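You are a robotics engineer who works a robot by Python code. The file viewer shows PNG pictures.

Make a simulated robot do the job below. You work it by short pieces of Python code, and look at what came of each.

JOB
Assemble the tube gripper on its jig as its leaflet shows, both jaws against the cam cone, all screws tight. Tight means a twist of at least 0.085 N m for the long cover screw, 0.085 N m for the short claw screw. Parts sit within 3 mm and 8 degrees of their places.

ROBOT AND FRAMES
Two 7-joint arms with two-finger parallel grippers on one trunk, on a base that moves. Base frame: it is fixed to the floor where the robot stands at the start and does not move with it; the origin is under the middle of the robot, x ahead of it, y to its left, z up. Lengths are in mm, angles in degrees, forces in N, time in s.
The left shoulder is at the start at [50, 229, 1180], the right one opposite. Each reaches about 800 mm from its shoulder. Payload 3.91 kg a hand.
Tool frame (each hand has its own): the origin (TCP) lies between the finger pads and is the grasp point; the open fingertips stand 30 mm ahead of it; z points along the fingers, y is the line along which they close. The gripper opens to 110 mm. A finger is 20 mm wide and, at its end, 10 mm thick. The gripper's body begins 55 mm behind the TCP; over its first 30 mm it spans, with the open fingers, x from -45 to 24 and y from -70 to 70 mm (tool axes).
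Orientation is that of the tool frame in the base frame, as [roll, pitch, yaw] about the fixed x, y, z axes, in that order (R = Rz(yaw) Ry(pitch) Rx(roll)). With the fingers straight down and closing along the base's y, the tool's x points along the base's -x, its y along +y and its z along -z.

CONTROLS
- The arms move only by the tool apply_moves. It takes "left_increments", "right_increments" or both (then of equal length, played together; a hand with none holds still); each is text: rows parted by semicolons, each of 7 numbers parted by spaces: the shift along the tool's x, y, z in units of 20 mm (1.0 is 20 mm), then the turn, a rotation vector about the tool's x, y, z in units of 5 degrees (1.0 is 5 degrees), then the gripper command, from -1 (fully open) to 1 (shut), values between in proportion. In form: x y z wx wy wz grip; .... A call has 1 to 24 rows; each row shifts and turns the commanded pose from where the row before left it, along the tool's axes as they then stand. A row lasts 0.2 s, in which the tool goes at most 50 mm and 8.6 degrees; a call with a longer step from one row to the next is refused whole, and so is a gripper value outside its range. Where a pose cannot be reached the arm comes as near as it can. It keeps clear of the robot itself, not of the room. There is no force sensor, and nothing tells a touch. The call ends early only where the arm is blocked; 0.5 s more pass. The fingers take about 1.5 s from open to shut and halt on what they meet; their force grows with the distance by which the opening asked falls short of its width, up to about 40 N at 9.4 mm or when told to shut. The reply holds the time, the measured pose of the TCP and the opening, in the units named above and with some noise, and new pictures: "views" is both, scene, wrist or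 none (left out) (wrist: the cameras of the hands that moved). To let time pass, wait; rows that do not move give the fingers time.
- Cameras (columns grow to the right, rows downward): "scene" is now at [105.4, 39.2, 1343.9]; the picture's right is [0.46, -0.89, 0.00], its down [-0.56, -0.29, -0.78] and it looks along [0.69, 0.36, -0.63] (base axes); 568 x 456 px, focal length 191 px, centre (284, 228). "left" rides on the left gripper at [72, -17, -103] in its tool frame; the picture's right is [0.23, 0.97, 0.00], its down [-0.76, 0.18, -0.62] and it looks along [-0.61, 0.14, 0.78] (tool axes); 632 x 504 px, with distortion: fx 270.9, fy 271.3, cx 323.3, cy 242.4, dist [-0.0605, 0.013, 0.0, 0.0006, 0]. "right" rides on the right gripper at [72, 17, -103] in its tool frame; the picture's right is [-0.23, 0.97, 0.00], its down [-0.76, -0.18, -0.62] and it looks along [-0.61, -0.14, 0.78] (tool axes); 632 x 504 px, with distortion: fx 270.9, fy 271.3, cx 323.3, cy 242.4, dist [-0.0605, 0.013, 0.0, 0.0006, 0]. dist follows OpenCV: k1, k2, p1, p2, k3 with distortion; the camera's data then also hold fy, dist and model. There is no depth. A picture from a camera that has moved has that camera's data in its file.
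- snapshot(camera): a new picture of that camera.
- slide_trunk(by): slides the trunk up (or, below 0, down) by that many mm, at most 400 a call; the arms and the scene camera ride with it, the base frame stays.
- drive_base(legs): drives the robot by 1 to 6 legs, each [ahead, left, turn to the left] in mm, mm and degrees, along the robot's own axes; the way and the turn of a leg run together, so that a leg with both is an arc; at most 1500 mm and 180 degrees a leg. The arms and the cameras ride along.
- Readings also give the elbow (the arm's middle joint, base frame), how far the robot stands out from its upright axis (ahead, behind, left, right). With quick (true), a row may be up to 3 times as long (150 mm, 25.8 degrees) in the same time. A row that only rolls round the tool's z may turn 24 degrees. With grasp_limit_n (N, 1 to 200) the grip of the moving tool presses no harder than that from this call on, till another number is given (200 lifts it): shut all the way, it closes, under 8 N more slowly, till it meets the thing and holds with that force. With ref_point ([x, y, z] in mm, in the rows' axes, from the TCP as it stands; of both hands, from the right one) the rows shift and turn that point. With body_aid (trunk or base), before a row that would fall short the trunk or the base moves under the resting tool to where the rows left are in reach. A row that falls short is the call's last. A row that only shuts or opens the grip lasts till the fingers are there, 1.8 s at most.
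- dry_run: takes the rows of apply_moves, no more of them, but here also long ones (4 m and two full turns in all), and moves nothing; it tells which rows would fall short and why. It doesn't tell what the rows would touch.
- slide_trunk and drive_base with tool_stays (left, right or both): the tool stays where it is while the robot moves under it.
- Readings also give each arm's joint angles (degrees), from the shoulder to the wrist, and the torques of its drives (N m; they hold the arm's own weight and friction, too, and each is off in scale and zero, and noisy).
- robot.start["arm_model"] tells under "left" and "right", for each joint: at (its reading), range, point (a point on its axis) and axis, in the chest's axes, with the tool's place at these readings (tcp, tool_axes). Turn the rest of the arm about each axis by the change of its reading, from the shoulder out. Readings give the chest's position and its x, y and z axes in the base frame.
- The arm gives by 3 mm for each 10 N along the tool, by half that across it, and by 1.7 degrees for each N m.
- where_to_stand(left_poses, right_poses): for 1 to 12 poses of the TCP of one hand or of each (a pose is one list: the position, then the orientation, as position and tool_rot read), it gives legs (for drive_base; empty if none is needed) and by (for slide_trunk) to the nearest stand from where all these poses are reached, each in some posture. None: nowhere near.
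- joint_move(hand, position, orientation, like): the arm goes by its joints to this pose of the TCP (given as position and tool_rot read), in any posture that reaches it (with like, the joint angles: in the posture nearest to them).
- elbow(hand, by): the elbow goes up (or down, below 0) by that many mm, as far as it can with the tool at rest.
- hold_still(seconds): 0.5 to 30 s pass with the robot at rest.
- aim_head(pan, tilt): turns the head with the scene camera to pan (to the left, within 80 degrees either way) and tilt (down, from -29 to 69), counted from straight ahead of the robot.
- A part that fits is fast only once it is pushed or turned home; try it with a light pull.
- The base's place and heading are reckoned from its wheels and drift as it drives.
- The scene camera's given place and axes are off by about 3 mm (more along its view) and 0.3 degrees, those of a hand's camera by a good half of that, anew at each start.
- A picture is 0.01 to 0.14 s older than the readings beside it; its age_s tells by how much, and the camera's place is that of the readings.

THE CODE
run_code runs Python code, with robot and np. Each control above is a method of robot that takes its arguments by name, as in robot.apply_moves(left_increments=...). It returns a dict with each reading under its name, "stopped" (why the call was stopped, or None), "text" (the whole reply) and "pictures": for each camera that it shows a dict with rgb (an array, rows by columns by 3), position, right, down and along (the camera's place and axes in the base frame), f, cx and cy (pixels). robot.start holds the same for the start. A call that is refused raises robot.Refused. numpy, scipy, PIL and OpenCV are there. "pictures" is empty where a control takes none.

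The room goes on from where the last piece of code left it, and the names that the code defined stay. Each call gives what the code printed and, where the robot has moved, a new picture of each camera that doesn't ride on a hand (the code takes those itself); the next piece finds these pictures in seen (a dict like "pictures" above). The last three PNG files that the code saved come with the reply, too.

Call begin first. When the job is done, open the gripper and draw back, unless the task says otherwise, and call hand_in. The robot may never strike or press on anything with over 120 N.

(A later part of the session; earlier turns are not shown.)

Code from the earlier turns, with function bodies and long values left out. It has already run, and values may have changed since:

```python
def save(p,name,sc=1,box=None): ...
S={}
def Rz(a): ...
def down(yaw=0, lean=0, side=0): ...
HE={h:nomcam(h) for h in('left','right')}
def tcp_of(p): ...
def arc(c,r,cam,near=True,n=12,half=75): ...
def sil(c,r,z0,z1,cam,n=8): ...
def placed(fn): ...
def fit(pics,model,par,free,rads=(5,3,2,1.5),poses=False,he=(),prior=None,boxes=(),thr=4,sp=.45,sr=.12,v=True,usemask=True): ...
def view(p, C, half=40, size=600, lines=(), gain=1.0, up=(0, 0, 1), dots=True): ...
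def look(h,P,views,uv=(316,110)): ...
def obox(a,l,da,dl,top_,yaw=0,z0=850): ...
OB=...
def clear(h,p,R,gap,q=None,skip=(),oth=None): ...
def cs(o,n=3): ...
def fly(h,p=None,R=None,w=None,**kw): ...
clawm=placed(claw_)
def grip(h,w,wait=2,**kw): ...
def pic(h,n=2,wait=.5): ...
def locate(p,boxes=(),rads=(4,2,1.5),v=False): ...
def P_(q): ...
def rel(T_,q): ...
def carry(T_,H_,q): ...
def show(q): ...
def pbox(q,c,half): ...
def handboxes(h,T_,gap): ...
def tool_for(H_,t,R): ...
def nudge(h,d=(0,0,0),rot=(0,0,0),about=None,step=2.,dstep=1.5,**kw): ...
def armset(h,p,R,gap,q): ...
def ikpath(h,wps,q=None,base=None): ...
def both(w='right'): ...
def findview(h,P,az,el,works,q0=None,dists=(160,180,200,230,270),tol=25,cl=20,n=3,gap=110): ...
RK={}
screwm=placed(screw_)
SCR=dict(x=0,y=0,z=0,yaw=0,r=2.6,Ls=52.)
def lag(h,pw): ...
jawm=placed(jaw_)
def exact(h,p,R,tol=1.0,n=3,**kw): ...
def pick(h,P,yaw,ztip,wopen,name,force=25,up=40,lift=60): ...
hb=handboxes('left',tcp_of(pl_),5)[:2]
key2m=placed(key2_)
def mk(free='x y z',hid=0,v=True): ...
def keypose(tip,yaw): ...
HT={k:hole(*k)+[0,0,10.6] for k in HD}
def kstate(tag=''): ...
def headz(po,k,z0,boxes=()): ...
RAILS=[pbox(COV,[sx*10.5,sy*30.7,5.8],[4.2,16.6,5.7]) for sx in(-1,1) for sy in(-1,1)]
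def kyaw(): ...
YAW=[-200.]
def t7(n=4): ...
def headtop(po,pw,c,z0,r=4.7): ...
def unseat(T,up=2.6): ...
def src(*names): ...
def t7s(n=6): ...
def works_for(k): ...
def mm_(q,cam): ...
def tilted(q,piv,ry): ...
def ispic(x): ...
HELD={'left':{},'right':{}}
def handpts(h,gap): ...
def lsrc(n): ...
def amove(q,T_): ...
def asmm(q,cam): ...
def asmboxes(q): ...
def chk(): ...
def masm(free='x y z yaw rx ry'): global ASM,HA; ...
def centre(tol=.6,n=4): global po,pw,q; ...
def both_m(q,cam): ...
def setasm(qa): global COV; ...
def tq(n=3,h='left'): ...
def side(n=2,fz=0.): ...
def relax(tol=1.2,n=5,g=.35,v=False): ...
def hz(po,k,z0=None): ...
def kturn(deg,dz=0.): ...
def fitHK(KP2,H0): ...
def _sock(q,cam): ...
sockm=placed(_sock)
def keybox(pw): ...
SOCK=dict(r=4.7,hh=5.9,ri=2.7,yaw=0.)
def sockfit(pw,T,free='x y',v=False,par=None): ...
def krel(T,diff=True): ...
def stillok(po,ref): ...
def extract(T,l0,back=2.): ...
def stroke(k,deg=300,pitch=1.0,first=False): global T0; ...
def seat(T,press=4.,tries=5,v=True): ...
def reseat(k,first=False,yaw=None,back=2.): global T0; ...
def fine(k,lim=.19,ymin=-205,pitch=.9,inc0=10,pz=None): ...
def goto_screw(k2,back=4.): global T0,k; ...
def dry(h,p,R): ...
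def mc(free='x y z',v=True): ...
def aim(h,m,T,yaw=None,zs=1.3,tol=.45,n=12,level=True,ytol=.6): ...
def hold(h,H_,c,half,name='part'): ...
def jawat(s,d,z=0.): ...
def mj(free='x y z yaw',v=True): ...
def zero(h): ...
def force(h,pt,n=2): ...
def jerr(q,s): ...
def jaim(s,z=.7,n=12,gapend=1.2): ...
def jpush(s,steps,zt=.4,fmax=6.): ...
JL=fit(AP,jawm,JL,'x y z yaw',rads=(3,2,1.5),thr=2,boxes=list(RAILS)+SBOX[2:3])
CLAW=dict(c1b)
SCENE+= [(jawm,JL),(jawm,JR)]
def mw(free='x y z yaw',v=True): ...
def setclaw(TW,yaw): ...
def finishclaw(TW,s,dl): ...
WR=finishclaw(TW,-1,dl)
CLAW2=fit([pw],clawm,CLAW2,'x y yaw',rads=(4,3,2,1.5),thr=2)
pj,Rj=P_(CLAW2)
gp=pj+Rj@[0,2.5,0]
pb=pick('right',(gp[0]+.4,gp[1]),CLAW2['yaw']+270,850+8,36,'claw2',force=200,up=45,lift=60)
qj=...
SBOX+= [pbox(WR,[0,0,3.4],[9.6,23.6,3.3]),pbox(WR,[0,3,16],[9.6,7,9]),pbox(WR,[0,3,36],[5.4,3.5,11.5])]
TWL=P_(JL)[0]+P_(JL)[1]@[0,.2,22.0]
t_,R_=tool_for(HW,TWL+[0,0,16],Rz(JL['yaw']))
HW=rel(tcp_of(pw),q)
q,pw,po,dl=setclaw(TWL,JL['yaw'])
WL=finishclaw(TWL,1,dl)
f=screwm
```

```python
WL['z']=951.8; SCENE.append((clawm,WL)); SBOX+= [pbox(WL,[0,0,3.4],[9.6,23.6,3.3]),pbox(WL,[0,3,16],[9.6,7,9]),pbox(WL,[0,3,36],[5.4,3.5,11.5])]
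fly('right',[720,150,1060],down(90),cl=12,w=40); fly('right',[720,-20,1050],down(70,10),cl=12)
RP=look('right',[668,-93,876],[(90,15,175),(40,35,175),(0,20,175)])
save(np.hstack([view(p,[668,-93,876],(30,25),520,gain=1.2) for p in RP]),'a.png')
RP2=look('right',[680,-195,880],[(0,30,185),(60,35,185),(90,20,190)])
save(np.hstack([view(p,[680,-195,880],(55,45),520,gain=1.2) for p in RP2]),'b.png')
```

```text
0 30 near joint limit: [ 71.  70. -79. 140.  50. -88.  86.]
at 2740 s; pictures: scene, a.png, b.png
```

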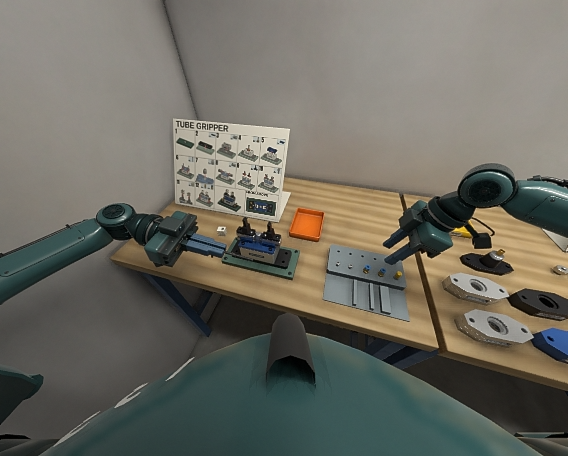

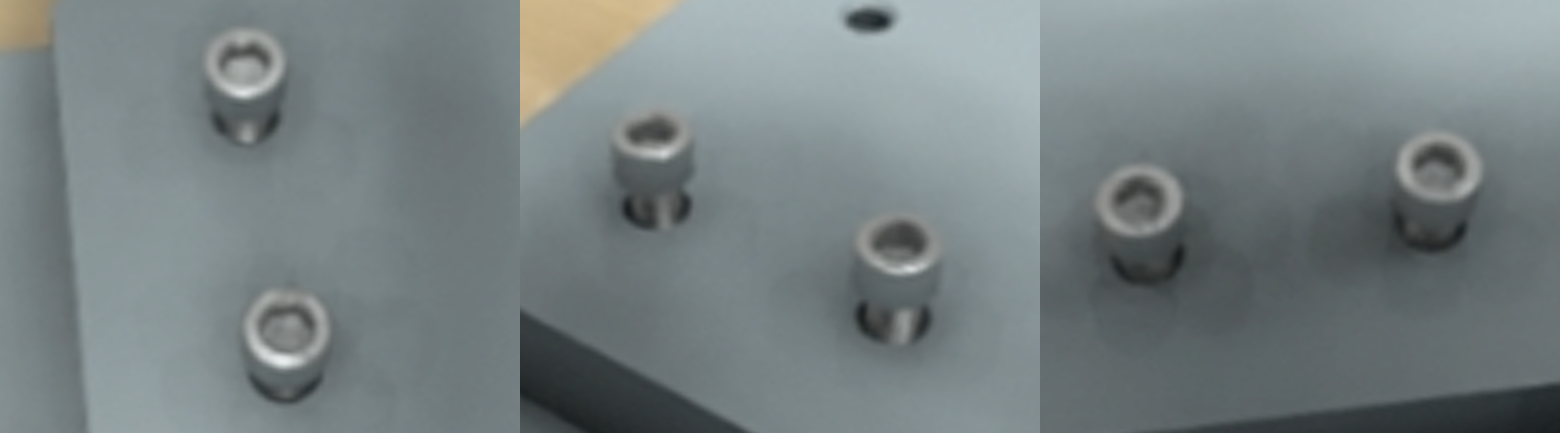

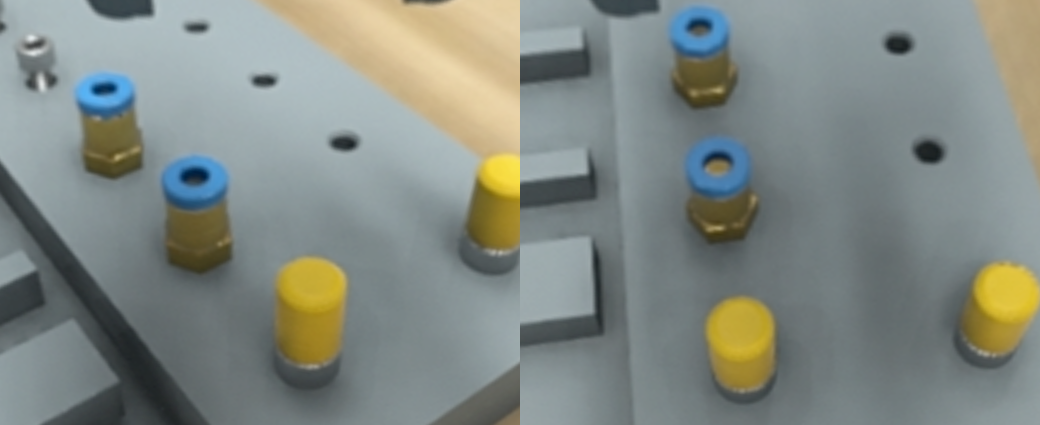

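```python
SS={}
for kk in ('k1','k2'):
    SS[kk]=fit(RP,sockm,dict(SOCK,x=RK[kk][0],y=RK[kk][1],z=881.,r=4.5,ri=3.),'x y z r hh ri',rads=(4,3,2,1.2),thr=2)
save(np.hstack([view(p,[668,-93,876],(30,25),520,gain=1.2,lines=sockm(SS['k1'],p['position'])+sockm(SS['k2'],p['position'])) for p in RP]),'a.png')
OB['rack']=obox(693,-152,85,190,870); OB['screws']=obox(668,-93,12,46,882); OB['fit']=obox(668,-188,16,92,895); OB['sil']=obox(716.5,-226,16,16,895)
def pick_short(kk,off):
    c=P_(SS[kk])[0]; pg=np.array([c[0],c[1]+off,c[2]-6.8+30]); Rg=down(90)
    fly('right',pg+[0,0,45],Rg,w=22,cl=10); exact('right',pg+[0,0,14],Rg,step=6,cl=5,skip=('screws',))
    pw=pic('right'); s=fit([pw],sockm,SS[kk],'x y',rads=(3,2,1.2),thr=2); e=P_(s)[0]+[0,off,0]-tcp_of(pw)[0]; print('corr',e.round(1))
    nudge('right',[e[0],e[1],pg[2]-tcp_of(pw)[0][2]],step=2.5)
    g=grip('right',0,grasp_limit_n=25); pb=pic('right'); print('gap',g,tcp_of(pb)[0])
    s=fit([pb],sockm,s,'x y',rads=(3,2,1.2),thr=2,boxes=handboxes('right',tcp_of(pb),9)[:2]); H=rel(tcp_of(pb),dict(s,yaw=0.)); print(H[0])
    nudge('right',[0,0,14],step=2); nudge('right',[0,0,25],step=6); return H,pb,pic('right')
HS,pb,pc_=pick_short('k1',-4.5)
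save(np.hstack([view(p,P_(carry(tcp_of(p),HS,SS['k1']))[0],(22,22),500,gain=1.3,lines=sockm(carry(tcp_of(p),HS,SS['k1']),p['position'])) for p in (pb,pc_)]),'b.png')
```

```text
x=668.93(0.11) y=-75.00(0.10) z=878.90(0.17) r=4.30(0.10) hh=9.53(0.35) ri=3.75(0.10) | n [44, 41, 40] med px [0.31 0.33 0.28]
x=668.65(0.09) y=-109.10(0.09) z=879.74(0.17) r=3.54(0.09) hh=9.88(0.35) ri=3.20(0.08) | n [42, 37, 40] med px [0.2  0.41 0.84]
x=667.77(0.14) y=-74.87(0.12) | n [43] med px [0.31]
corr [ -1.5   0.  -36.3]
gap 8.9 [667.76 -78.31 901.58]
x=667.52(28.00) y=-74.21(10.78) | n [1] med px [0.]
[-4.18  0.14 22.67]
at 2753 s; pictures: scene, a.png, b.png
```

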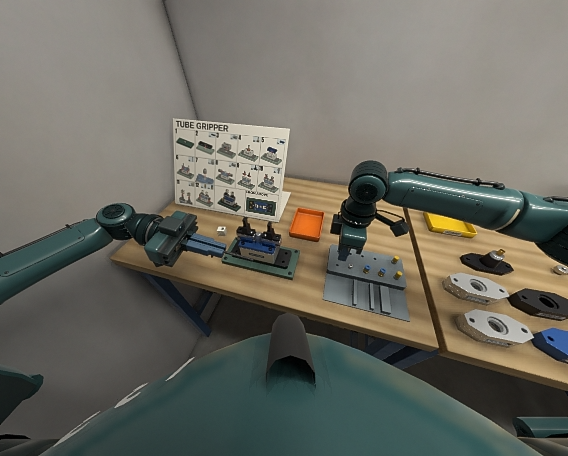

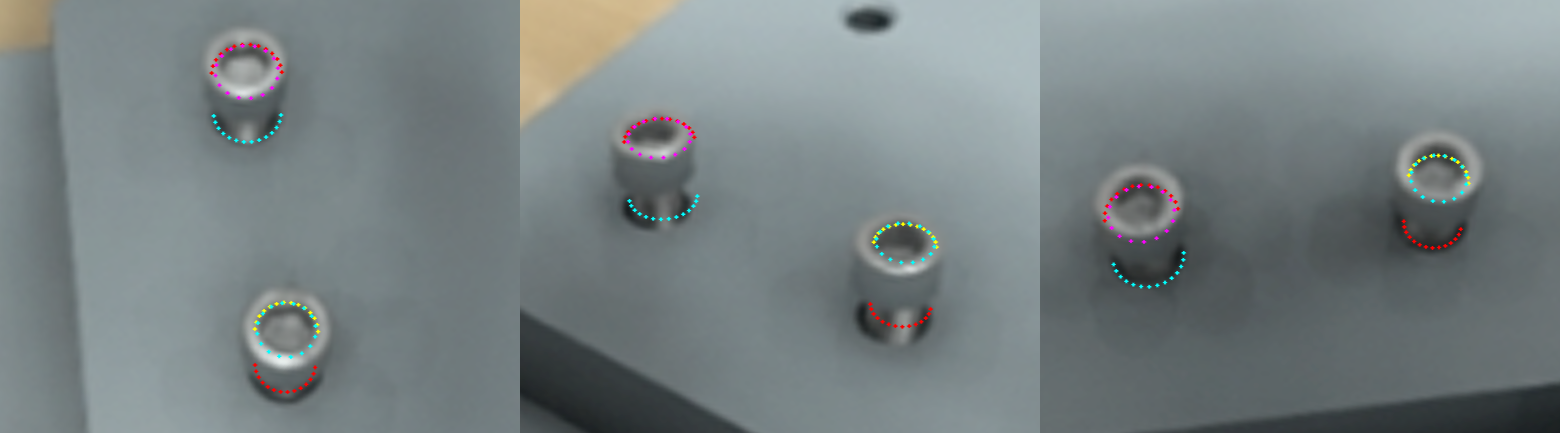

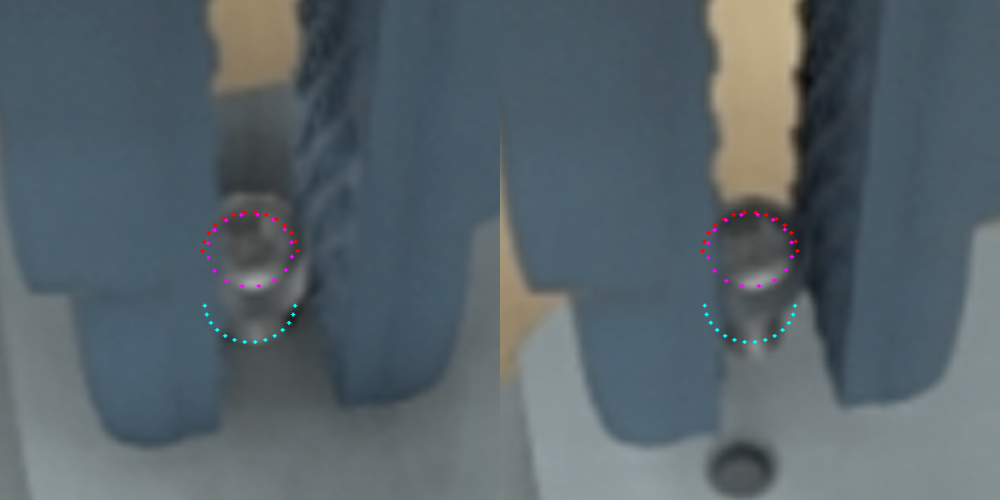

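```python
HOLE={s:P_(W)[0]+P_(W)[1]@[0,-15.54,7.0] for s,W in ((1,WL),(-1,WR))}; print(HOLE)
works=[(np.array([650,84,z_]),down(90),10) for z_ in (990,1010,1030)]
for az in (-15,-25): print(az); V=findview('left',HOLE[-1]+[0,0,5],az,3,works,tol=10,n=4,gap=5,dists=(150,170,200,230),cl=18)
for p_,x_ in (([540,70,1000],(-74,76)),([545,75,1005],(-68,76)),([545,90,1005],(-64,76))):
    q_,e_=ikpath('left',[(np.array(p_,float),down(*x_))]); cam=p_+down(*x_)@HE['left'][0]; d=HOLE[-1]-cam
    print(p_,x_,q_.round(),round(e_),dry('left',p_,down(*x_)),'az %.0f'%np.degrees(np.arctan2(d[1],d[0])),cam.round(),cs(clear('left',np.array(p_,float),down(*x_),5,q_,(),sum([armset('right',*w,ikpath('right',[w[:2]])[0]) for w in works],[]))))
```

```text
{1: array([649.72, 189.64, 958.8 ]), -1: array([649.68,  88.44, 958.8 ])}
-15
Counter({'other': 276, 'q4': 123, 'q5': 17, 'q6': 4})
-25
score 180 [ 544.  101. 1023.] [-69.  78.] (500, 130) 200 az -35 el 3 [ 44.  64. -61. 130. 126. -26. -61.] upper-leftwall 33
score 205 [ 519.  119. 1025.] [-69.  78.] (500, 130) 230 az -35 el 3 [ 37.  70. -56. 134. 133. -27. -69.] upper-leftwall 26
Counter({'other': 276, 'q4': 113, 'q5': 15, 'body-other arm': 4, 'q3': 3, 'sing': 2, 'key-clawL': 1, 'key-jawR': 1, 'key-postL': 1, 'key-clawR': 1, 'key-stack': 1})
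[540, 70, 1000] (-74, 76) [ 46.  57. -66. 128. 119. -29. -58.] 16 OK az -30 [492. 179. 956.] body-other arm 15, body-other arm 16, body-other arm 31
[545, 75, 1005] (-68, 76) [ 49.  60. -70. 131. 112. -21. -49.] 13 OK az -29 [485. 178. 961.] body-other arm 16, body-other arm 16, body-other arm 28
[545, 90, 1005] (-64, 76) [ 49.  64. -71. 133. 110. -18. -47.] 11 OK az -30 [478. 188. 961.] body-other arm 30, body-other arm 30, upper-leftwall 32
at 2753 s; pictures: scene
```

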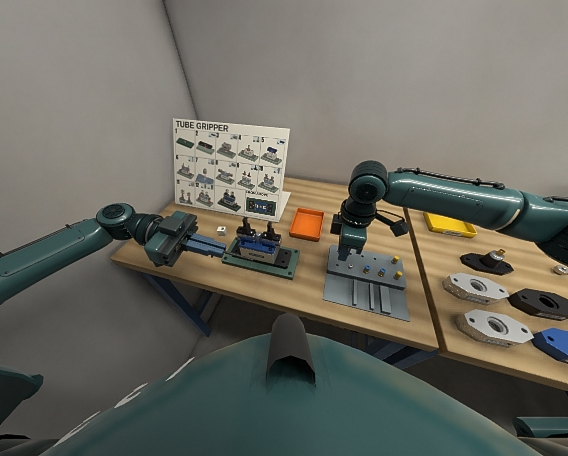

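```python
fly('left',[535,140,1008],down(-80,76),cl=15); fly('left',[530,85,1008],down(-75,76),cl=15); print(S['left_joint angles'])
HS=(np.array([-4.0,.2,21.0]),HS[1])   # origin: top of the head
hold('right',HS,[0,0,-11],[3,3,11])
def _short(q,cam):
    L=q['Ls']; o=np.zeros(3); out=sil(o,q['r'],-6-L+1.2,-9.8,cam,10)+[arc(np.array([0,0,-6-L+.3]),q['r']-.4,cam,True,6,55)]
    return out+[arc(np.array([0,0,-.3]),4.45,cam,False,7,50)]
shortm=placed(_short); SH=dict(x=0,y=0,z=0,yaw=0.,r=2.45,Ls=14.)
t_,R_=tool_for(HS,HOLE[-1]+[0,0,36],np.eye(3))
fly('right',[680,-40,1040],R_,cl=10); fly('right',t_+[0,-25,10],R_,cl=10); fly('right',t_,R_,cl=4,step=5)
pw,po=both('right'); hb=handboxes('right',tcp_of(pw),9); locate(pw); locate(po,hb)
q=carry(tcp_of(pw),HS,SH)
save(np.hstack([view(p,HOLE[-1]+[0,0,15],(25,30),600,gain=1.5,lines=shortm(q,p['position'])+clawm(WR,p['position'])) for p in (pw,po)]),'a.png'); print(P_(q)[0]-HOLE[-1])
```

```text
[44.9, 60.8, -63.0, 130.1, 122.2, -31.4, -59.5]
Traceback (most recent call last):
  File "code254", line 9, in <module>
    fly('right',[680,-40,1040],R_,cl=10); fly('right',t_+[0,-25,10],R_,cl=10); fly('right',t_,R_,cl=4,step=5)
                                                                               ~~~^^^^^^^^^^^^^^^^^^^^^^^^^^^
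  File "code51", line 59, in fly
    go(h,p,R,w,**kw); e,a=perr(h)
    ~~^^^^^^^^^^^^^^
  File "code51", line 54, in go
    if c: raise Exception('too close at %.2f of the way: %s'%(s,cs(c)))
          ^^^^^^^^^^^^^^^^^^^^^^^^^^^^^^^^^^^^^^^^^^^^^^^^^^^^^^^^^^^^^
Exception: too close at 1.00 of the way: fing-postR 4
at 2760 s; pictures: scene
```

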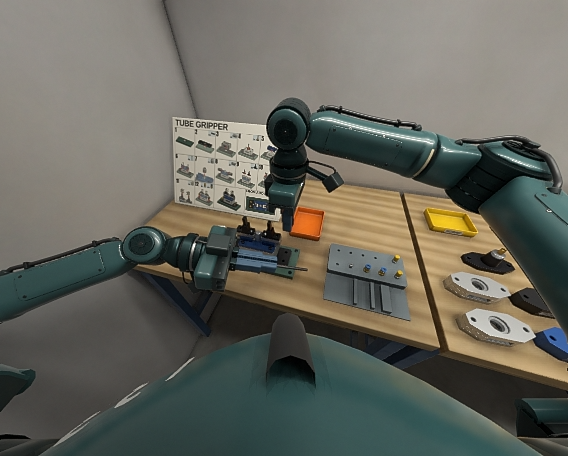

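```python
fly('right',t_+[0,-3,0],R_,cl=4,step=5)
pw,po=both('right'); hb=handboxes('right',tcp_of(pw),9); locate(pw); locate(po,hb)
q=carry(tcp_of(pw),HS,SH)
save(np.hstack([view(p,HOLE[-1]+[0,0,15],(25,30),600,gain=1.5,lines=shortm(q,p['position'])+clawm(WR,p['position'])) for p in (pw,po)]),'a.png'); print(P_(q)[0]-HOLE[-1]); save(po,'b.png')
```

```text
[-0.33 -2.76 35.64]
at 2762 s; pictures: scene, a.png, b.png
```

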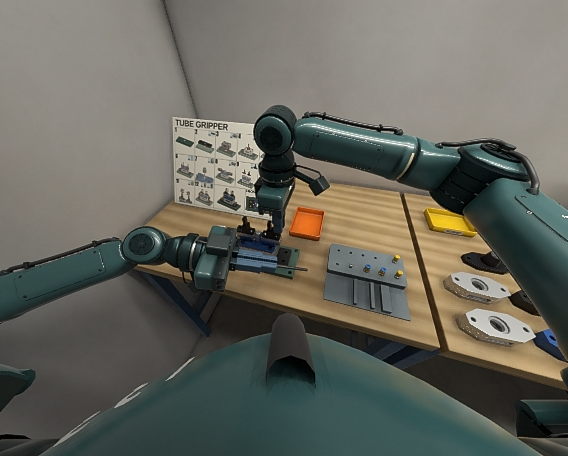

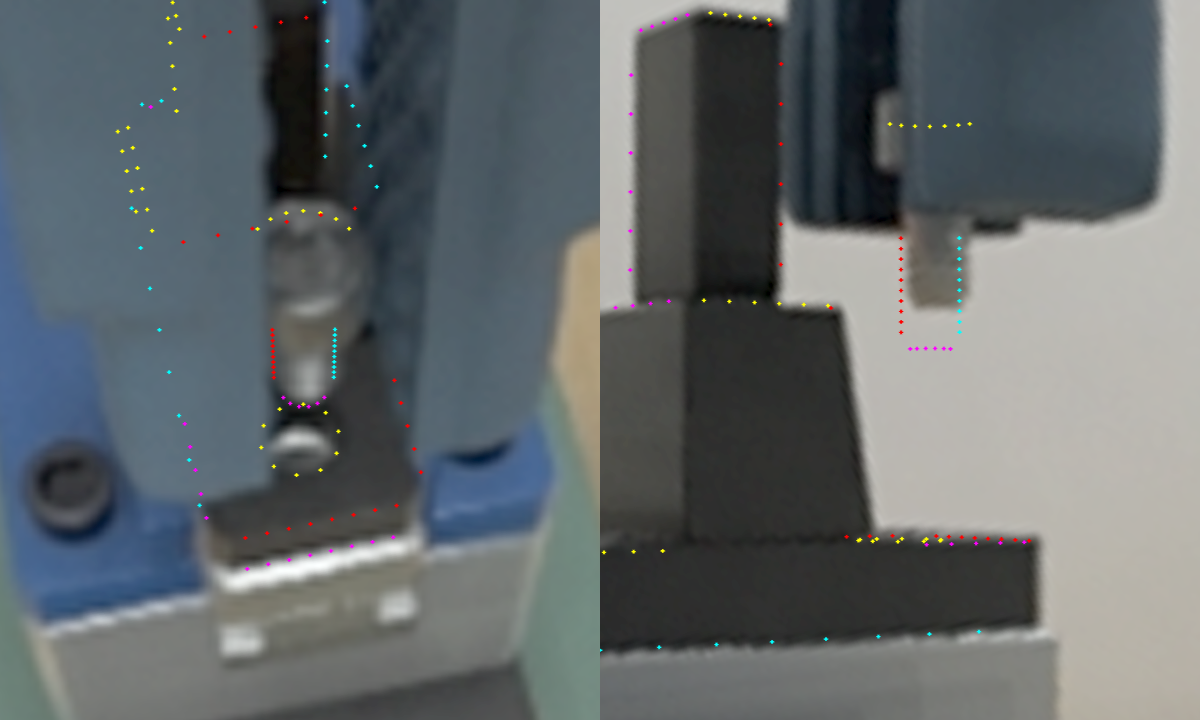

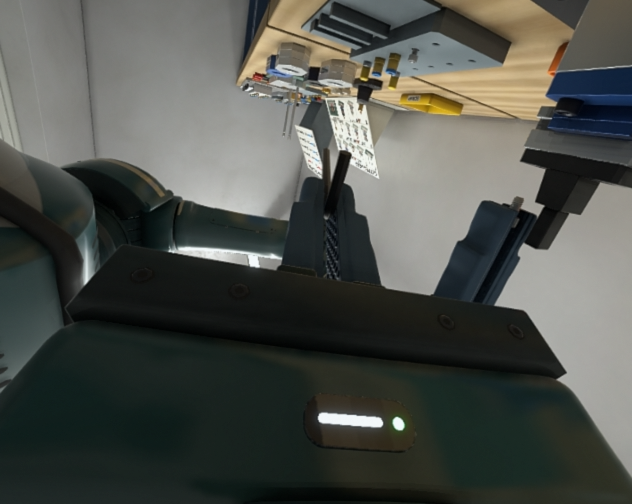

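```python
def _short(q,cam):   # origin at the tip
    o=np.zeros(3); return sil(o,q['r'],1.2,q['vis'],cam,8)+[arc(np.array([0,0,.3]),q['r']-.3,cam,True,7,60),arc(np.array([0,0,17.7]),4.45,cam,False,7,50)]
shortm=placed(_short); SH=dict(x=0,y=0,z=0,yaw=0.,r=2.45,vis=6.5)
HS=(np.array([-3.8,.3,37.3]),HS[1]); hold('right',HS,[0,0,9],[3,3,9])
def msh(free='x y z',v=True):
    pw,po=both('right'); q=carry(tcp_of(pw),HS,SH); hb=handboxes('right',tcp_of(pw),9); locate(pw,[pbox(q,[0,0,9],[4,4,9])]); locate(po,hb); q1=carry(tcp_of(pw),HS,SH)
    q=fit([pw,po],shortm,q1,free,rads=(3,2,1.2),thr=2,v=False,usemask=False,boxes=[hb[0][:2]+(np.array([9,6,42.]),),hb[1][:2]+(np.array([9,6,42.]),)]+SBOX,prior=dict(x=1,y=1,z=1)) if free else q1
    if v: print(show(q),'fit-carried',(P_(q)[0]-P_(q1)[0]).round(1),[len(p['assoc'][0]) for p in (pw,po)])
    return q,pw,po
for i in range(2): q,pw,po=msh(); HS=rel(tcp_of(pw),q); print(HS[0])
WRn=fit([pw,po],clawm,WR,'x y',rads=(2,1.2),thr=2,boxes=handboxes('right',tcp_of(pw),9)); print(WR['x'],WR['y'])
save(np.hstack([view(p,HOLE[-1]+[0,0,15],(25,30),600,gain=1.5,lines=shortm(q,p['position'])+clawm(WRn,p['position'])) for p in (pw,po)]),'a.png')
```

```text
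x 648.96 y 85.10 z 977.82 yaw -0.07 rx -0.19 ry -0.12 fit-carried [-0.4 -0.1 -0.4] [24, 24]
[-3.69  0.66 37.71]
x 648.88 y 85.15 z 977.82 yaw -0.08 rx -0.19 ry -0.14 fit-carried [-0.1  0.1 -0.1] [24, 24]
[-3.77  0.77 37.79]
x=648.69(0.26) y=104.04(0.11) | n [16, 96] med px [0.19 0.41]
649.419401742714 103.97744811116432
at 2763 s; pictures: scene, a.png
```

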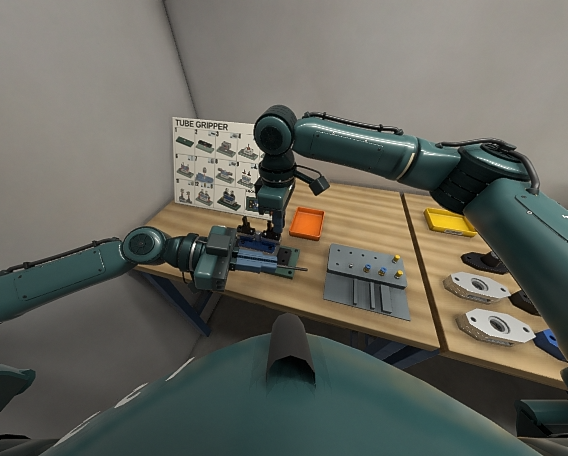

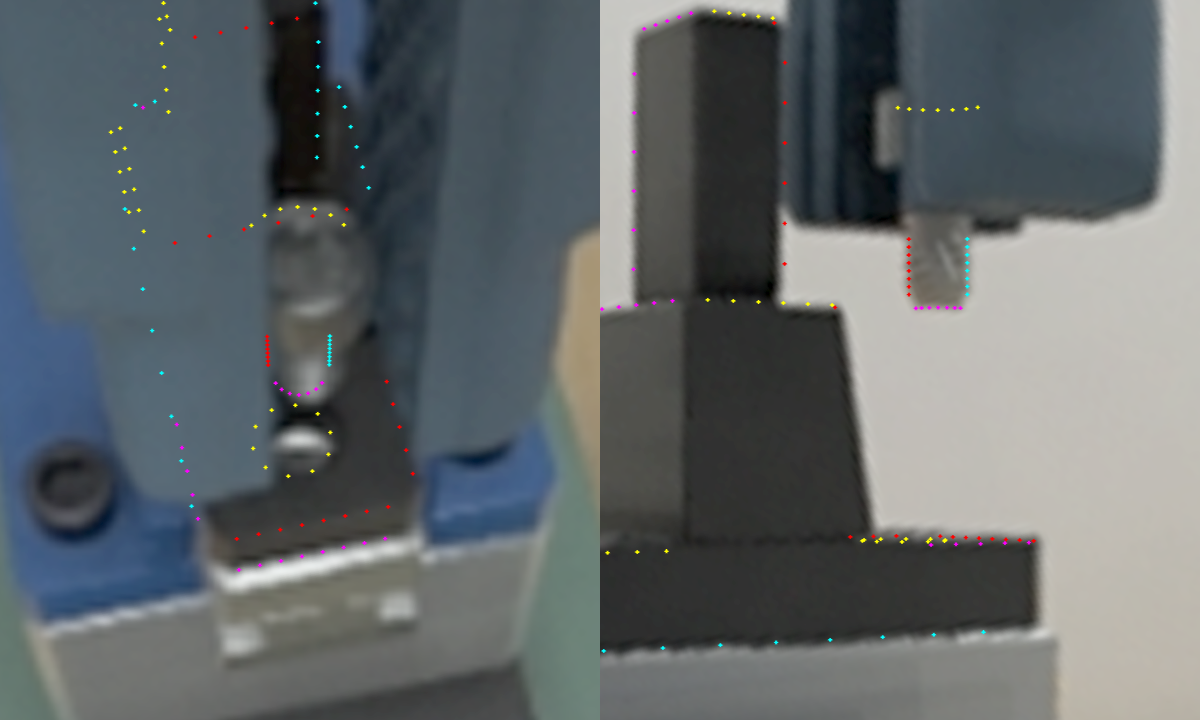

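```python
HS=(np.array([-3.3,.05,37.8]),HS[1])
def sidefit(po,model,q,boxes,z=True):
    d=P_(q)[0]-po['position']; u=np.array([-d[1],d[0],0])/np.hypot(*d[:2])
    def km(w,cam): return model(dict(q,x=q['x']+w['s']*u[0],y=q['y']+w['s']*u[1],z=q['z']+w['dz']),cam)
    w=fit([po],km,dict(s=0.,dz=0.),'s dz' if z else 's',rads=(3,2,1.2),thr=2,v=False,boxes=boxes,prior=dict(s=1,dz=1))
    return dict(q,x=q['x']+w['s']*u[0],y=q['y']+w['s']*u[1],z=q['z']+w['dz']),w
def msh(free=True,v=False):
    pw,po=both('right'); q=carry(tcp_of(pw),HS,SH); hb=handboxes('right',tcp_of(pw),9); locate(pw,[pbox(q,[0,0,9],[4,4,9])]); locate(po,hb); q=carry(tcp_of(pw),HS,SH)
    if free: q,w=sidefit(po,shortm,q,hb[:2]+SBOX)
    if v: print(show(q),w)
    return q,pw,po
def feed_short(T):
    q,pw,po=aim('right',msh,T,zs=1.2,level=False); l0=lag('right',pw); ims=[view(po,T+[0,0,3],(14,14),330,gain=1.5)]; im2=[view(pw,T+[0,0,3],(14,14),330,gain=1.7,lines=shortm(q,pw['position']))]
    for d in (3,2.5,2):
        nudge('right',[0,0,-d],step=1); q,pw,po=msh(False); dl=lag('right',pw)-l0; print((P_(q)[0]-T).round(2),'lag %.1f'%dl); ims.append(view(po,T+[0,0,3],(14,14),330,gain=1.5)); im2.append(view(pw,T+[0,0,3],(14,14),330,gain=1.7))
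        if dl>2 or q['z']<T[2]-5.5: break
    save(np.vstack([np.hstack(ims),np.hstack(im2)]),'a.png'); return q,dl
q,dl=feed_short(HOLE[-1])
```

```text
aim [-0.1 -3.7 19.1] [-0.1 -1.2  4.3] [-0.  -0.8  4.3] [-0.5  0.2  3.2] [-0.5  0.2  2.2] [ 1.2 -1.2  1.4] [1.1 0.2 1.7] [ 0.1 -0.6 -0.9] [-1.   0.4  0.3] [0.5 0.7 2.6] [-0.4 -0.6  1.7] [-0.9 -0.4  0.6]
[-0.31  0.56 -3.13] lag 0.1
[-0.74  0.29 -4.82] lag 1.0
[-0.62 -0.37 -6.77] lag 1.0
at 2780 s; pictures: scene, a.png
```

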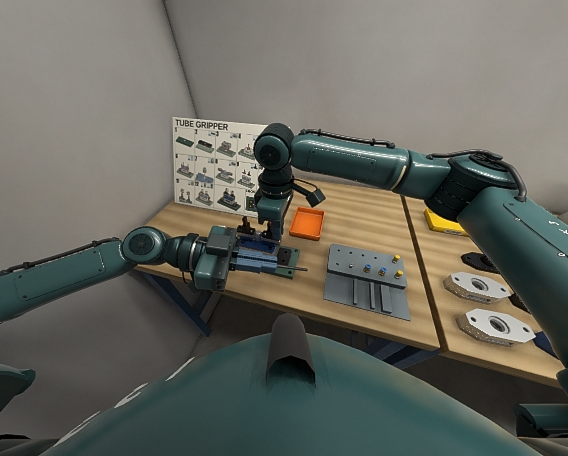

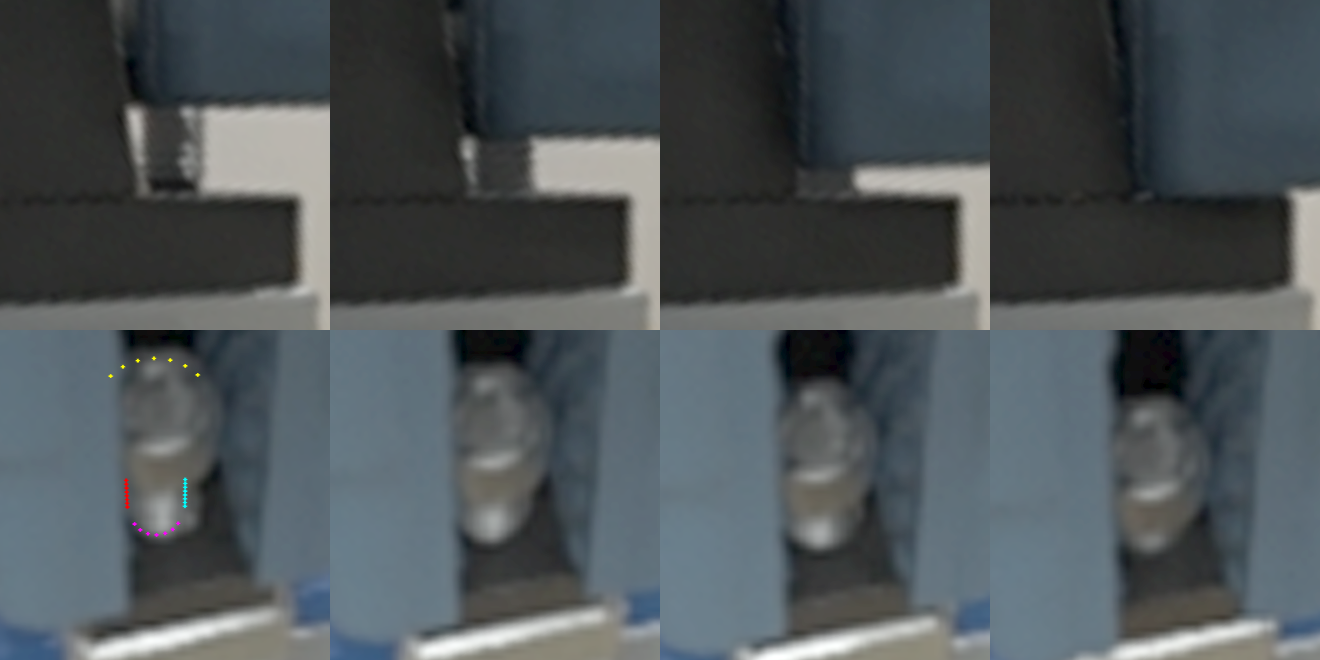

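```python
def release_short(s):
    nudge('right',[0,0,.7],step=1); grip('right',14); grip('right',22); HELD['right'].clear()
    nudge('right',[0,s*1.5,6],step=2); nudge('right',[0,s*4,18],step=4); nudge('right',[0,s*4,35],step=8)
    pw,po=both('right'); locate(pw); locate(po,handboxes('right',tcp_of(pw),22))
    save(np.hstack([view(p,HOLE[s]+[0,0,5],(18,18),500,gain=1.5) for p in (pw,po)]),'a.png'); return pw,po
pw,po=release_short(-1)
```

```text
at 2787 s; pictures: scene, a.png
```

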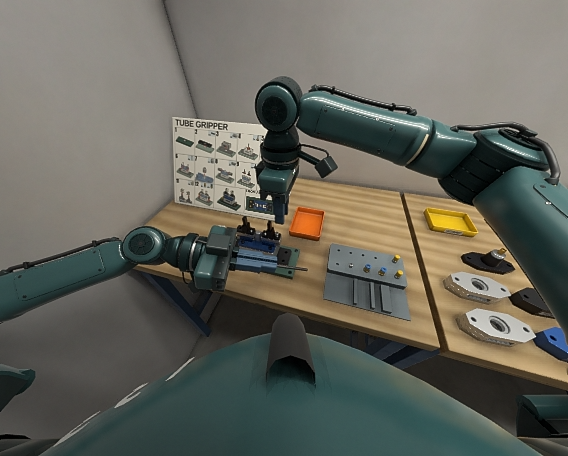

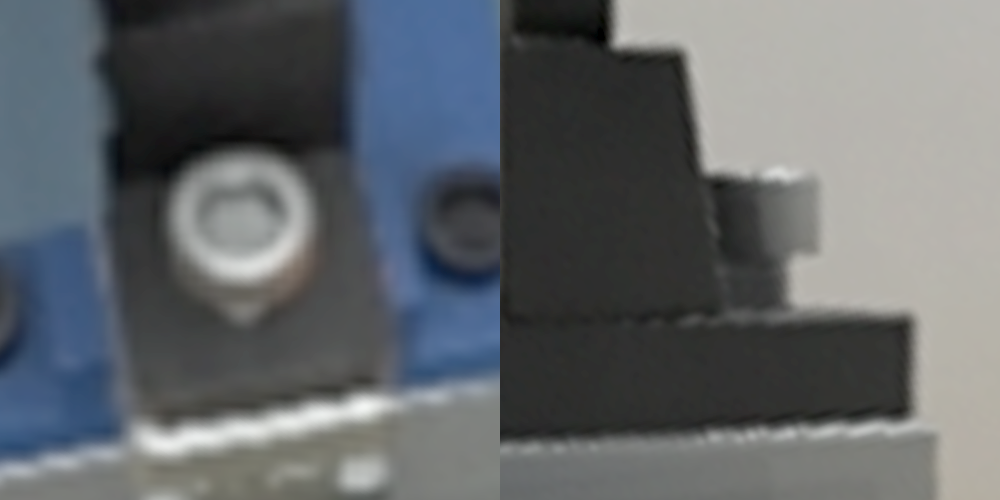

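```python
OB['scrR']=obox(650,88,10,10,970)
fly('right',[675,0,1040],down(90),cl=10)
SS['k2']=dict(SOCK,x=668.3,y=-109.3,z=881.,r=4.5,ri=3.,hh=6.)
def pick_short(kk,off,ztip=873.3):
    c=P_(SS[kk])[0]; pg=np.array([c[0]-.8,c[1]+off,ztip+30]); Rg=down(90)
    fly('right',pg+[0,0,45],Rg,w=22,cl=10); exact('right',pg+[0,0,14],Rg,step=6,cl=5,skip=('screws',))
    pw=pic('right'); s=fit([pw],sockm,SS[kk],'x y',rads=(3,2,1.2),thr=2); e=P_(s)[0]+[0,off,0]-tcp_of(pw)[0]; print('corr',e.round(1))
    im=view(pw,P_(s)[0],(15,15),400,lines=sockm(s,pw['position']))
    nudge('right',[e[0],e[1],pg[2]-tcp_of(pw)[0][2]],step=2.5)
    g=grip('right',0,grasp_limit_n=25); pb=pic('right'); print('gap',g,tcp_of(pb)[0]); H=rel(tcp_of(pb),dict(s,yaw=0.)); print(H[0])
    nudge('right',[0,0,14],step=2); nudge('right',[0,0,25],step=6); return H,im,pic('right')
HS,im,pc_=pick_short('k2',4.5); del OB['screws']
HS=(np.array([HS[0][0],.05,39.3]),HS[1]); hold('right',HS,[0,0,9],[3,3,9])
fly('left',[535,150,1008],down(-80,76),cl=15); fly('left',[540,225,1008],down(-84,76),cl=15); print(S['left_joint angles'])
t_,R_=tool_for(HS,HOLE[1]+[0,0,20],np.eye(3))
fly('right',[700,0,1060],R_,cl=10); fly('right',[710,190,1060],R_,cl=10); fly('right',t_+[20,10,20],R_,cl=8); fly('right',t_+[0,4,0],R_,cl=4,step=5); print(S['right_joint angles'])
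q,pw,po=msh(False); print(P_(q)[0]-HOLE[1])
save(np.hstack([view(p,HOLE[1]+[0,0,15],(25,30),600,gain=1.5,lines=shortm(q,p['position'])+clawm(WL,p['position'])) for p in (pw,po)]),'a.png')
save(np.hstack([im,view(pc_,P_(carry(tcp_of(pc_),HS,SH))[0]+[0,0,8],(15,15),400,gain=1.5,lines=shortm(carry(tcp_of(pc_),HS,SH),pc_['position']))]),'b.png')
```

```text
x=667.65(0.11) y=-110.41(0.13) | n [42] med px [0.41]
corr [  0.1  -1.3 -36. ]
gap 9.1 [ 667.43 -107.86  902.61]
[ 2.56 -0.27 21.6 ]
[38.2, 68.2, -49.1, 107.8, 147.2, -65.9, -87.1]
[90.7, -10.7, -82.4, 59.8, 87.1, -96.7, -4.3]
[ 0.93  3.91 19.35]
at 2817 s; pictures: scene, a.png, b.png
```

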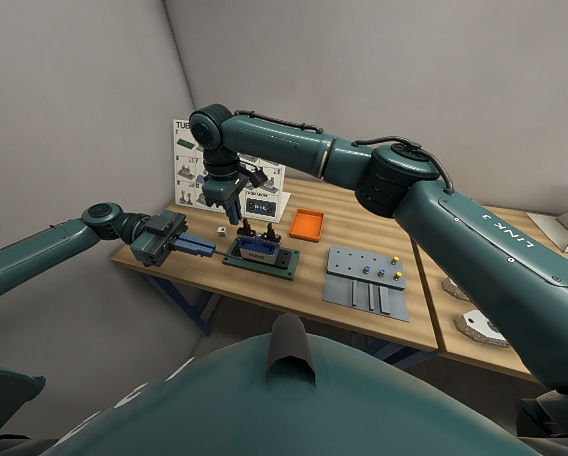

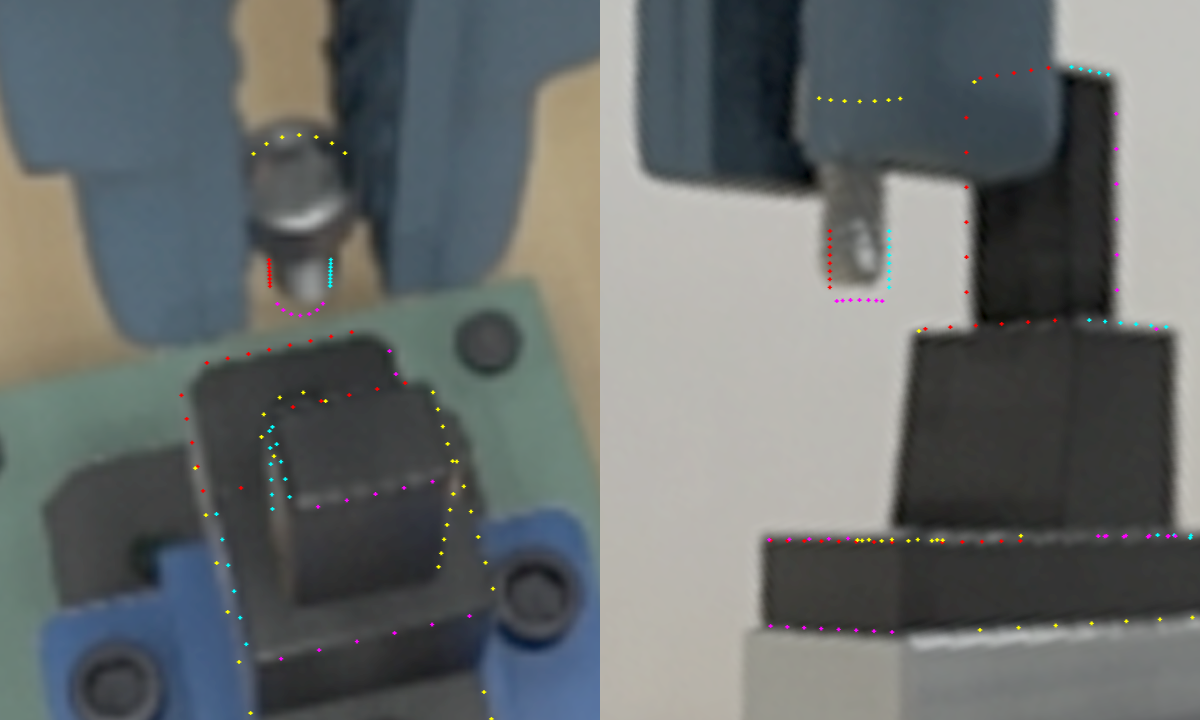

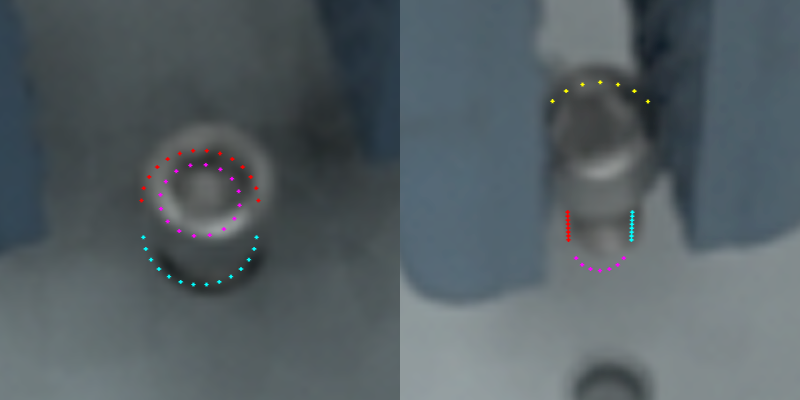

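```python
HS=(np.array([1.95,.05,38.0]),HS[1])
q,pw,po=msh(True,True)
WLn=fit([pw,po],clawm,WL,'x y',rads=(2,1.2),thr=2,boxes=handboxes('right',tcp_of(pw),9)[:2]); print(WL['x'],WL['y'])
nudge('right',[0,-2.5,-9],step=2.5)
q,dl=feed_short(HOLE[1])
```

```text
x 650.69 y 194.23 z 979.33 yaw 0.10 rx -0.16 ry -0.13 {'s': np.float64(0.10582242698671314), 'dz': np.float64(-0.14315309681904317)}
x=649.66(0.06) y=174.31(0.07) | n [108, 88] med px [0.35 0.48]
649.7071021326291 174.10035891048534
aim [ 0.6  2.1 10.4] [0.  0.8 5.2] [ 0.3 -0.1  3.6] [ 0.6 -1.1  3.3] [0.1 0.6 2.1] [0.2 0.6 0.4] [0.2 0.5 2. ] [ 0.6 -0.5 -0.1] [0.1 0.7 1.5] [0.3 0.5 0.4] [-0.6 -0.9  0.5] [ 0.5 -0.6  1.9]
[-0.9   0.4  -0.19] lag 1.1
[-0.19 -0.78 -4.27] lag -0.5
[ 0.17 -0.57 -6.4 ] lag -0.6
at 2836 s; pictures: scene, a.png
```

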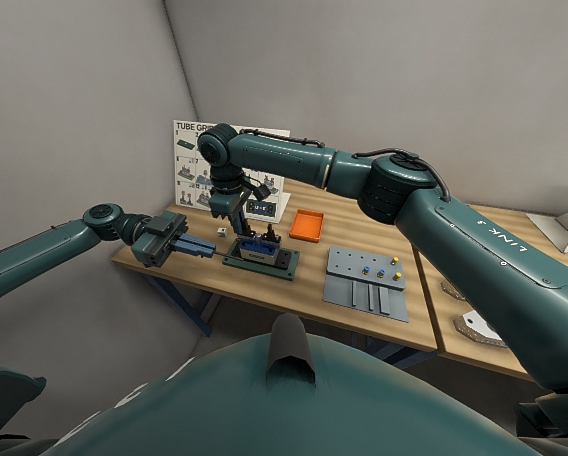

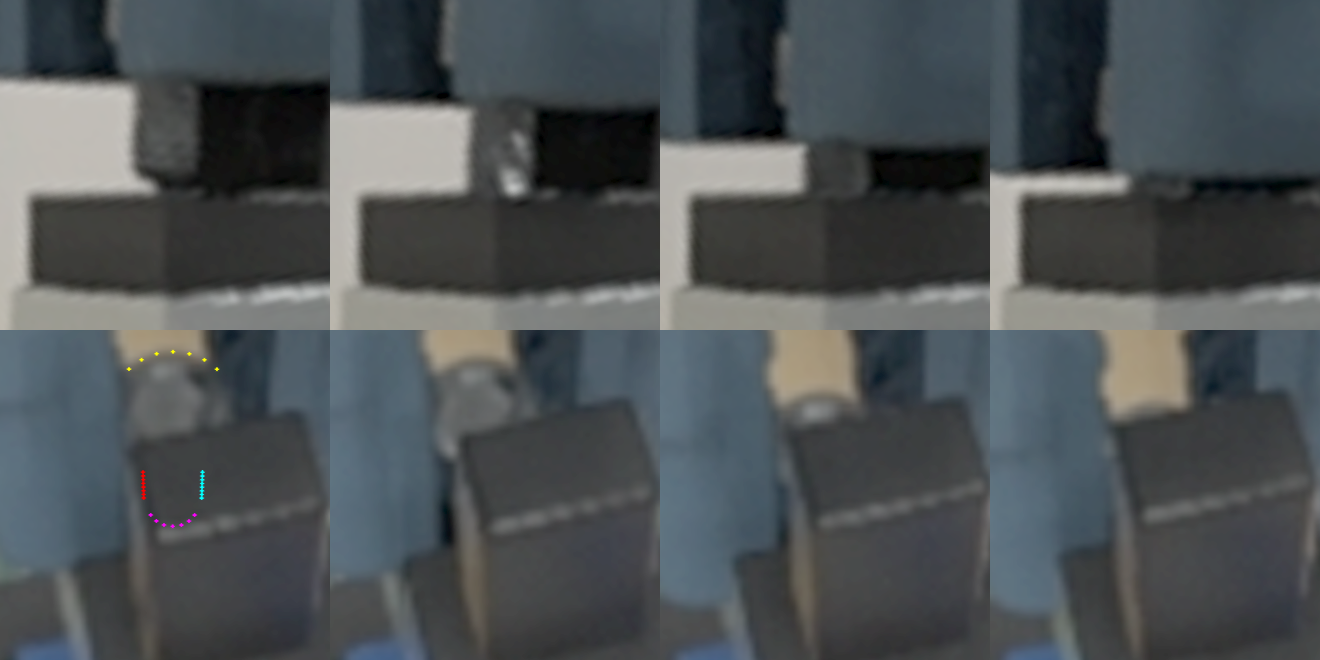

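```python
nudge('right',[0,0,-.7],step=1); pw,po=release_short(1); OB['scrL']=obox(650,190,10,10,970)
def works2(T): return [keypose(T+[0,0,dz],y)+(5,) for y,dz in ((100,-8),(50,-8),(0,-8),(-50,-8),(-100,-8),(-150,-8),(-215,-8))]
fly('right',[715,150,1060],down(90),cl=8); fly('right',[700,0,1050],down(60,20),cl=10,w=20)
fly('left',[560,260,1040],down(-75,60),cl=15); fly('left',[640,260,1090],down(-55,30),cl=15); fly('left',[650,230,1110],down(-40,0),cl=15); print(S['left_joint angles'])
for T,az in ((HOLE[1],20),(HOLE[1],5),(HOLE[-1],45),(HOLE[-1],75)):
    print(T.round(),az); V=findview('right',T+[0,0,9],az,8,works2(T+[0,0,10]),tol=10,n=3,gap=20,cl=25)
```

```text
[97.6, 34.7, -77.5, 91.5, 97.3, -106.9, 2.9]
[650. 190. 959.] 20
score 165 [ 546.  210. 1042.] [55. 77.] (130, 110) 200 az 20 el 8 [ 65.   5. -91. 120.  -7. -77.  76.] body-other arm 25
score 170 [ 548.  219. 1042.] [50. 77.] (130, 110) 200 az 15.0 el 8 [ 68.   0. -93. 117.  -6. -84.  81.] body-other arm 27
score 170 [ 544.  201. 1042.] [60. 77.] (130, 110) 200 az 25.0 el 8 [ 62.   9. -88. 123.  -5. -71.  71.] body-other arm 26
[650. 190. 959.] 5
score 165 [ 554.  236. 1042.] [40. 77.] (130, 110) 200 az 5 el 8 [ 73.  -8. -96. 109.  -4. -93.  89.] body-other arm 26
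score 170 [ 559.  244. 1042.] [35. 77.] (130, 110) 200 az 0.0 el 8 [ 75. -12. -97. 104.  -2. -97.  92.] body-other arm 27
score 170 [ 551.  228. 1042.] [45. 77.] (130, 110) 200 az 10.0 el 8 [ 71.  -4. -95. 113.  -5. -89.  85.] body-other arm 27
[650.  88. 959.] 45
score 213 [ 603.   44. 1002.] [54. 43.] (316, 200) 200 az 45 el 18 [ 73.  35. -81. 135.  42. -78.  62.] body-other arm 27
score 218 [ 607.   40. 1002.] [59. 43.] (316, 200) 200 az 50.0 el 18 [ 72.  38. -79. 135.  45. -73.  54.] body-other arm 26
score 223 [ 611.   37. 1002.] [64. 43.] (316, 200) 200 az 55 el 18 [ 71.  40. -78. 134.  49. -68.  46.] body-other arm 25
[650.  88. 959.] 75
score 138 [ 693.   29. 1016.] [55. 67.] (450, 90) 160 az 75 el 8 [ 56.  48. -70. 129.  21. -46.  52.] body-other arm 26
score 143 [ 688.   25. 1016.] [50. 67.] (450, 90) 160 az 70.0 el 8 [ 56.  47. -72. 131.  15. -53.  59.] body-other arm 28
score 148 [ 682.   22. 1016.] [45. 67.] (450, 90) 160 az 65 el 8 [ 58.  46. -75. 134.  10. -61.  65.] body-other arm 29
at 2856 s; pictures: scene, a.png
```

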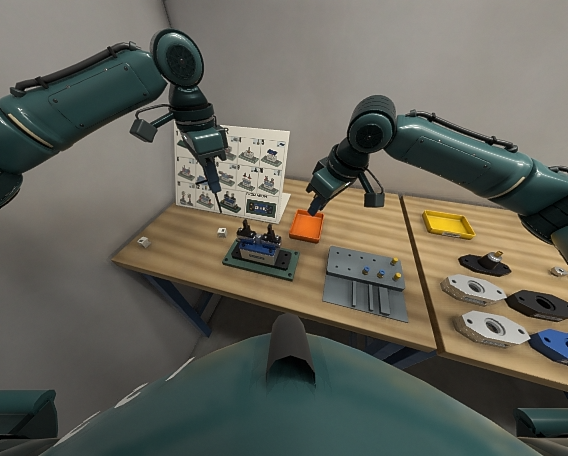

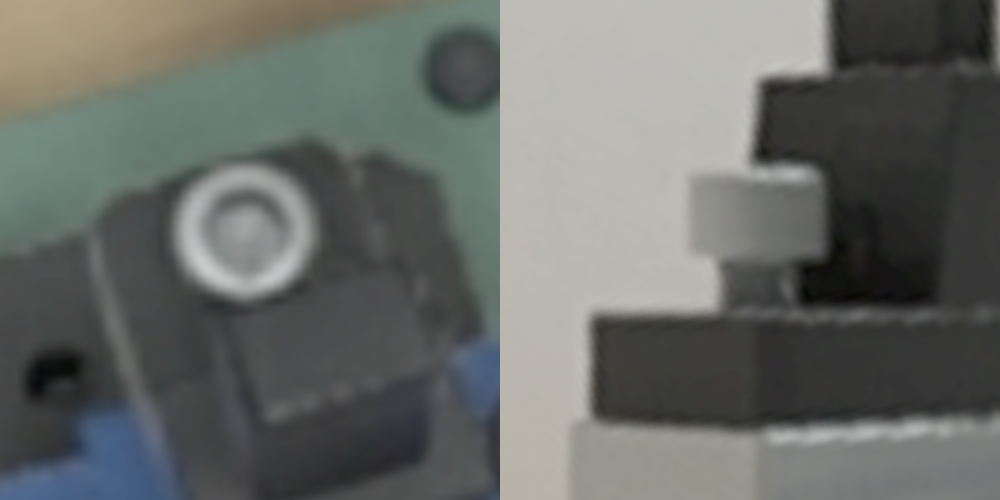

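```python
V=findview('right',HOLE[-1]+[0,0,9],22,8,works2(HOLE[-1]+[0,0,10]),tol=8,n=3,gap=20,cl=25)
for p_,x_ in (([620,40,1060],(58,45)),([550,130,1050],(56,70)),([540,205,1040],(55,76))):
    fly('right',p_,down(*x_),cl=15); print(S['right_joint angles'])
HT[1]=HOLE[1]+[0,0,10.2]; HT[-1]=HOLE[-1]+[0,0,10.3]
YAW[0]=-40.
fly('left',*keypose(HT[1]+[0,14,45],-40),cl=6); kturn(140)
fly('left',*keypose(HT[1]+[0,2,10],100),cl=5,step=5); print(S['left_joint angles'],S['left_elbow'])
q,pw,po=mk('',v=False); print(P_(q)[0]-HT[1])
save(np.hstack([view(p,HT[1]+[0,0,3],(20,20),600,gain=1.5,lines=key2m(q,p['position'])) for p in (pw,po)]),'a.png'); save(po,'b.png')
```

```text
score 198 [585.  64. 991.] [30. 53.] (316, 200) 200 az 22 el 8 [  72.   18.  -93.  134.   18. -103.   92.] fing-jawR 33
score 202 [583.  68. 991.] [26. 53.] (316, 200) 200 az 18.0 el 8 [  73.   14.  -93.  132.   20. -107.   96.] fing-jawR 33
score 243 [ 563.   55. 1011.] [31. 43.] (316, 200) 230 az 22 el 18 [  79.   16.  -88.  136.   39. -105.   96.] body-other arm 36
[78.4, 37.1, -71.6, 133.6, 55.7, -76.3, 52.6]
[68.0, 17.3, -85.8, 136.0, 6.4, -81.4, 72.6]
[65.0, 4.1, -89.3, 121.7, -5.1, -79.5, 74.7]
[106.2, 32.2, -93.3, 94.0, 104.6, -93.8, 146.5] [301.8, 505.3, 1235.3]
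[ 2.24  0.81 11.37]
at 2869 s; pictures: scene, a.png, b.png
```

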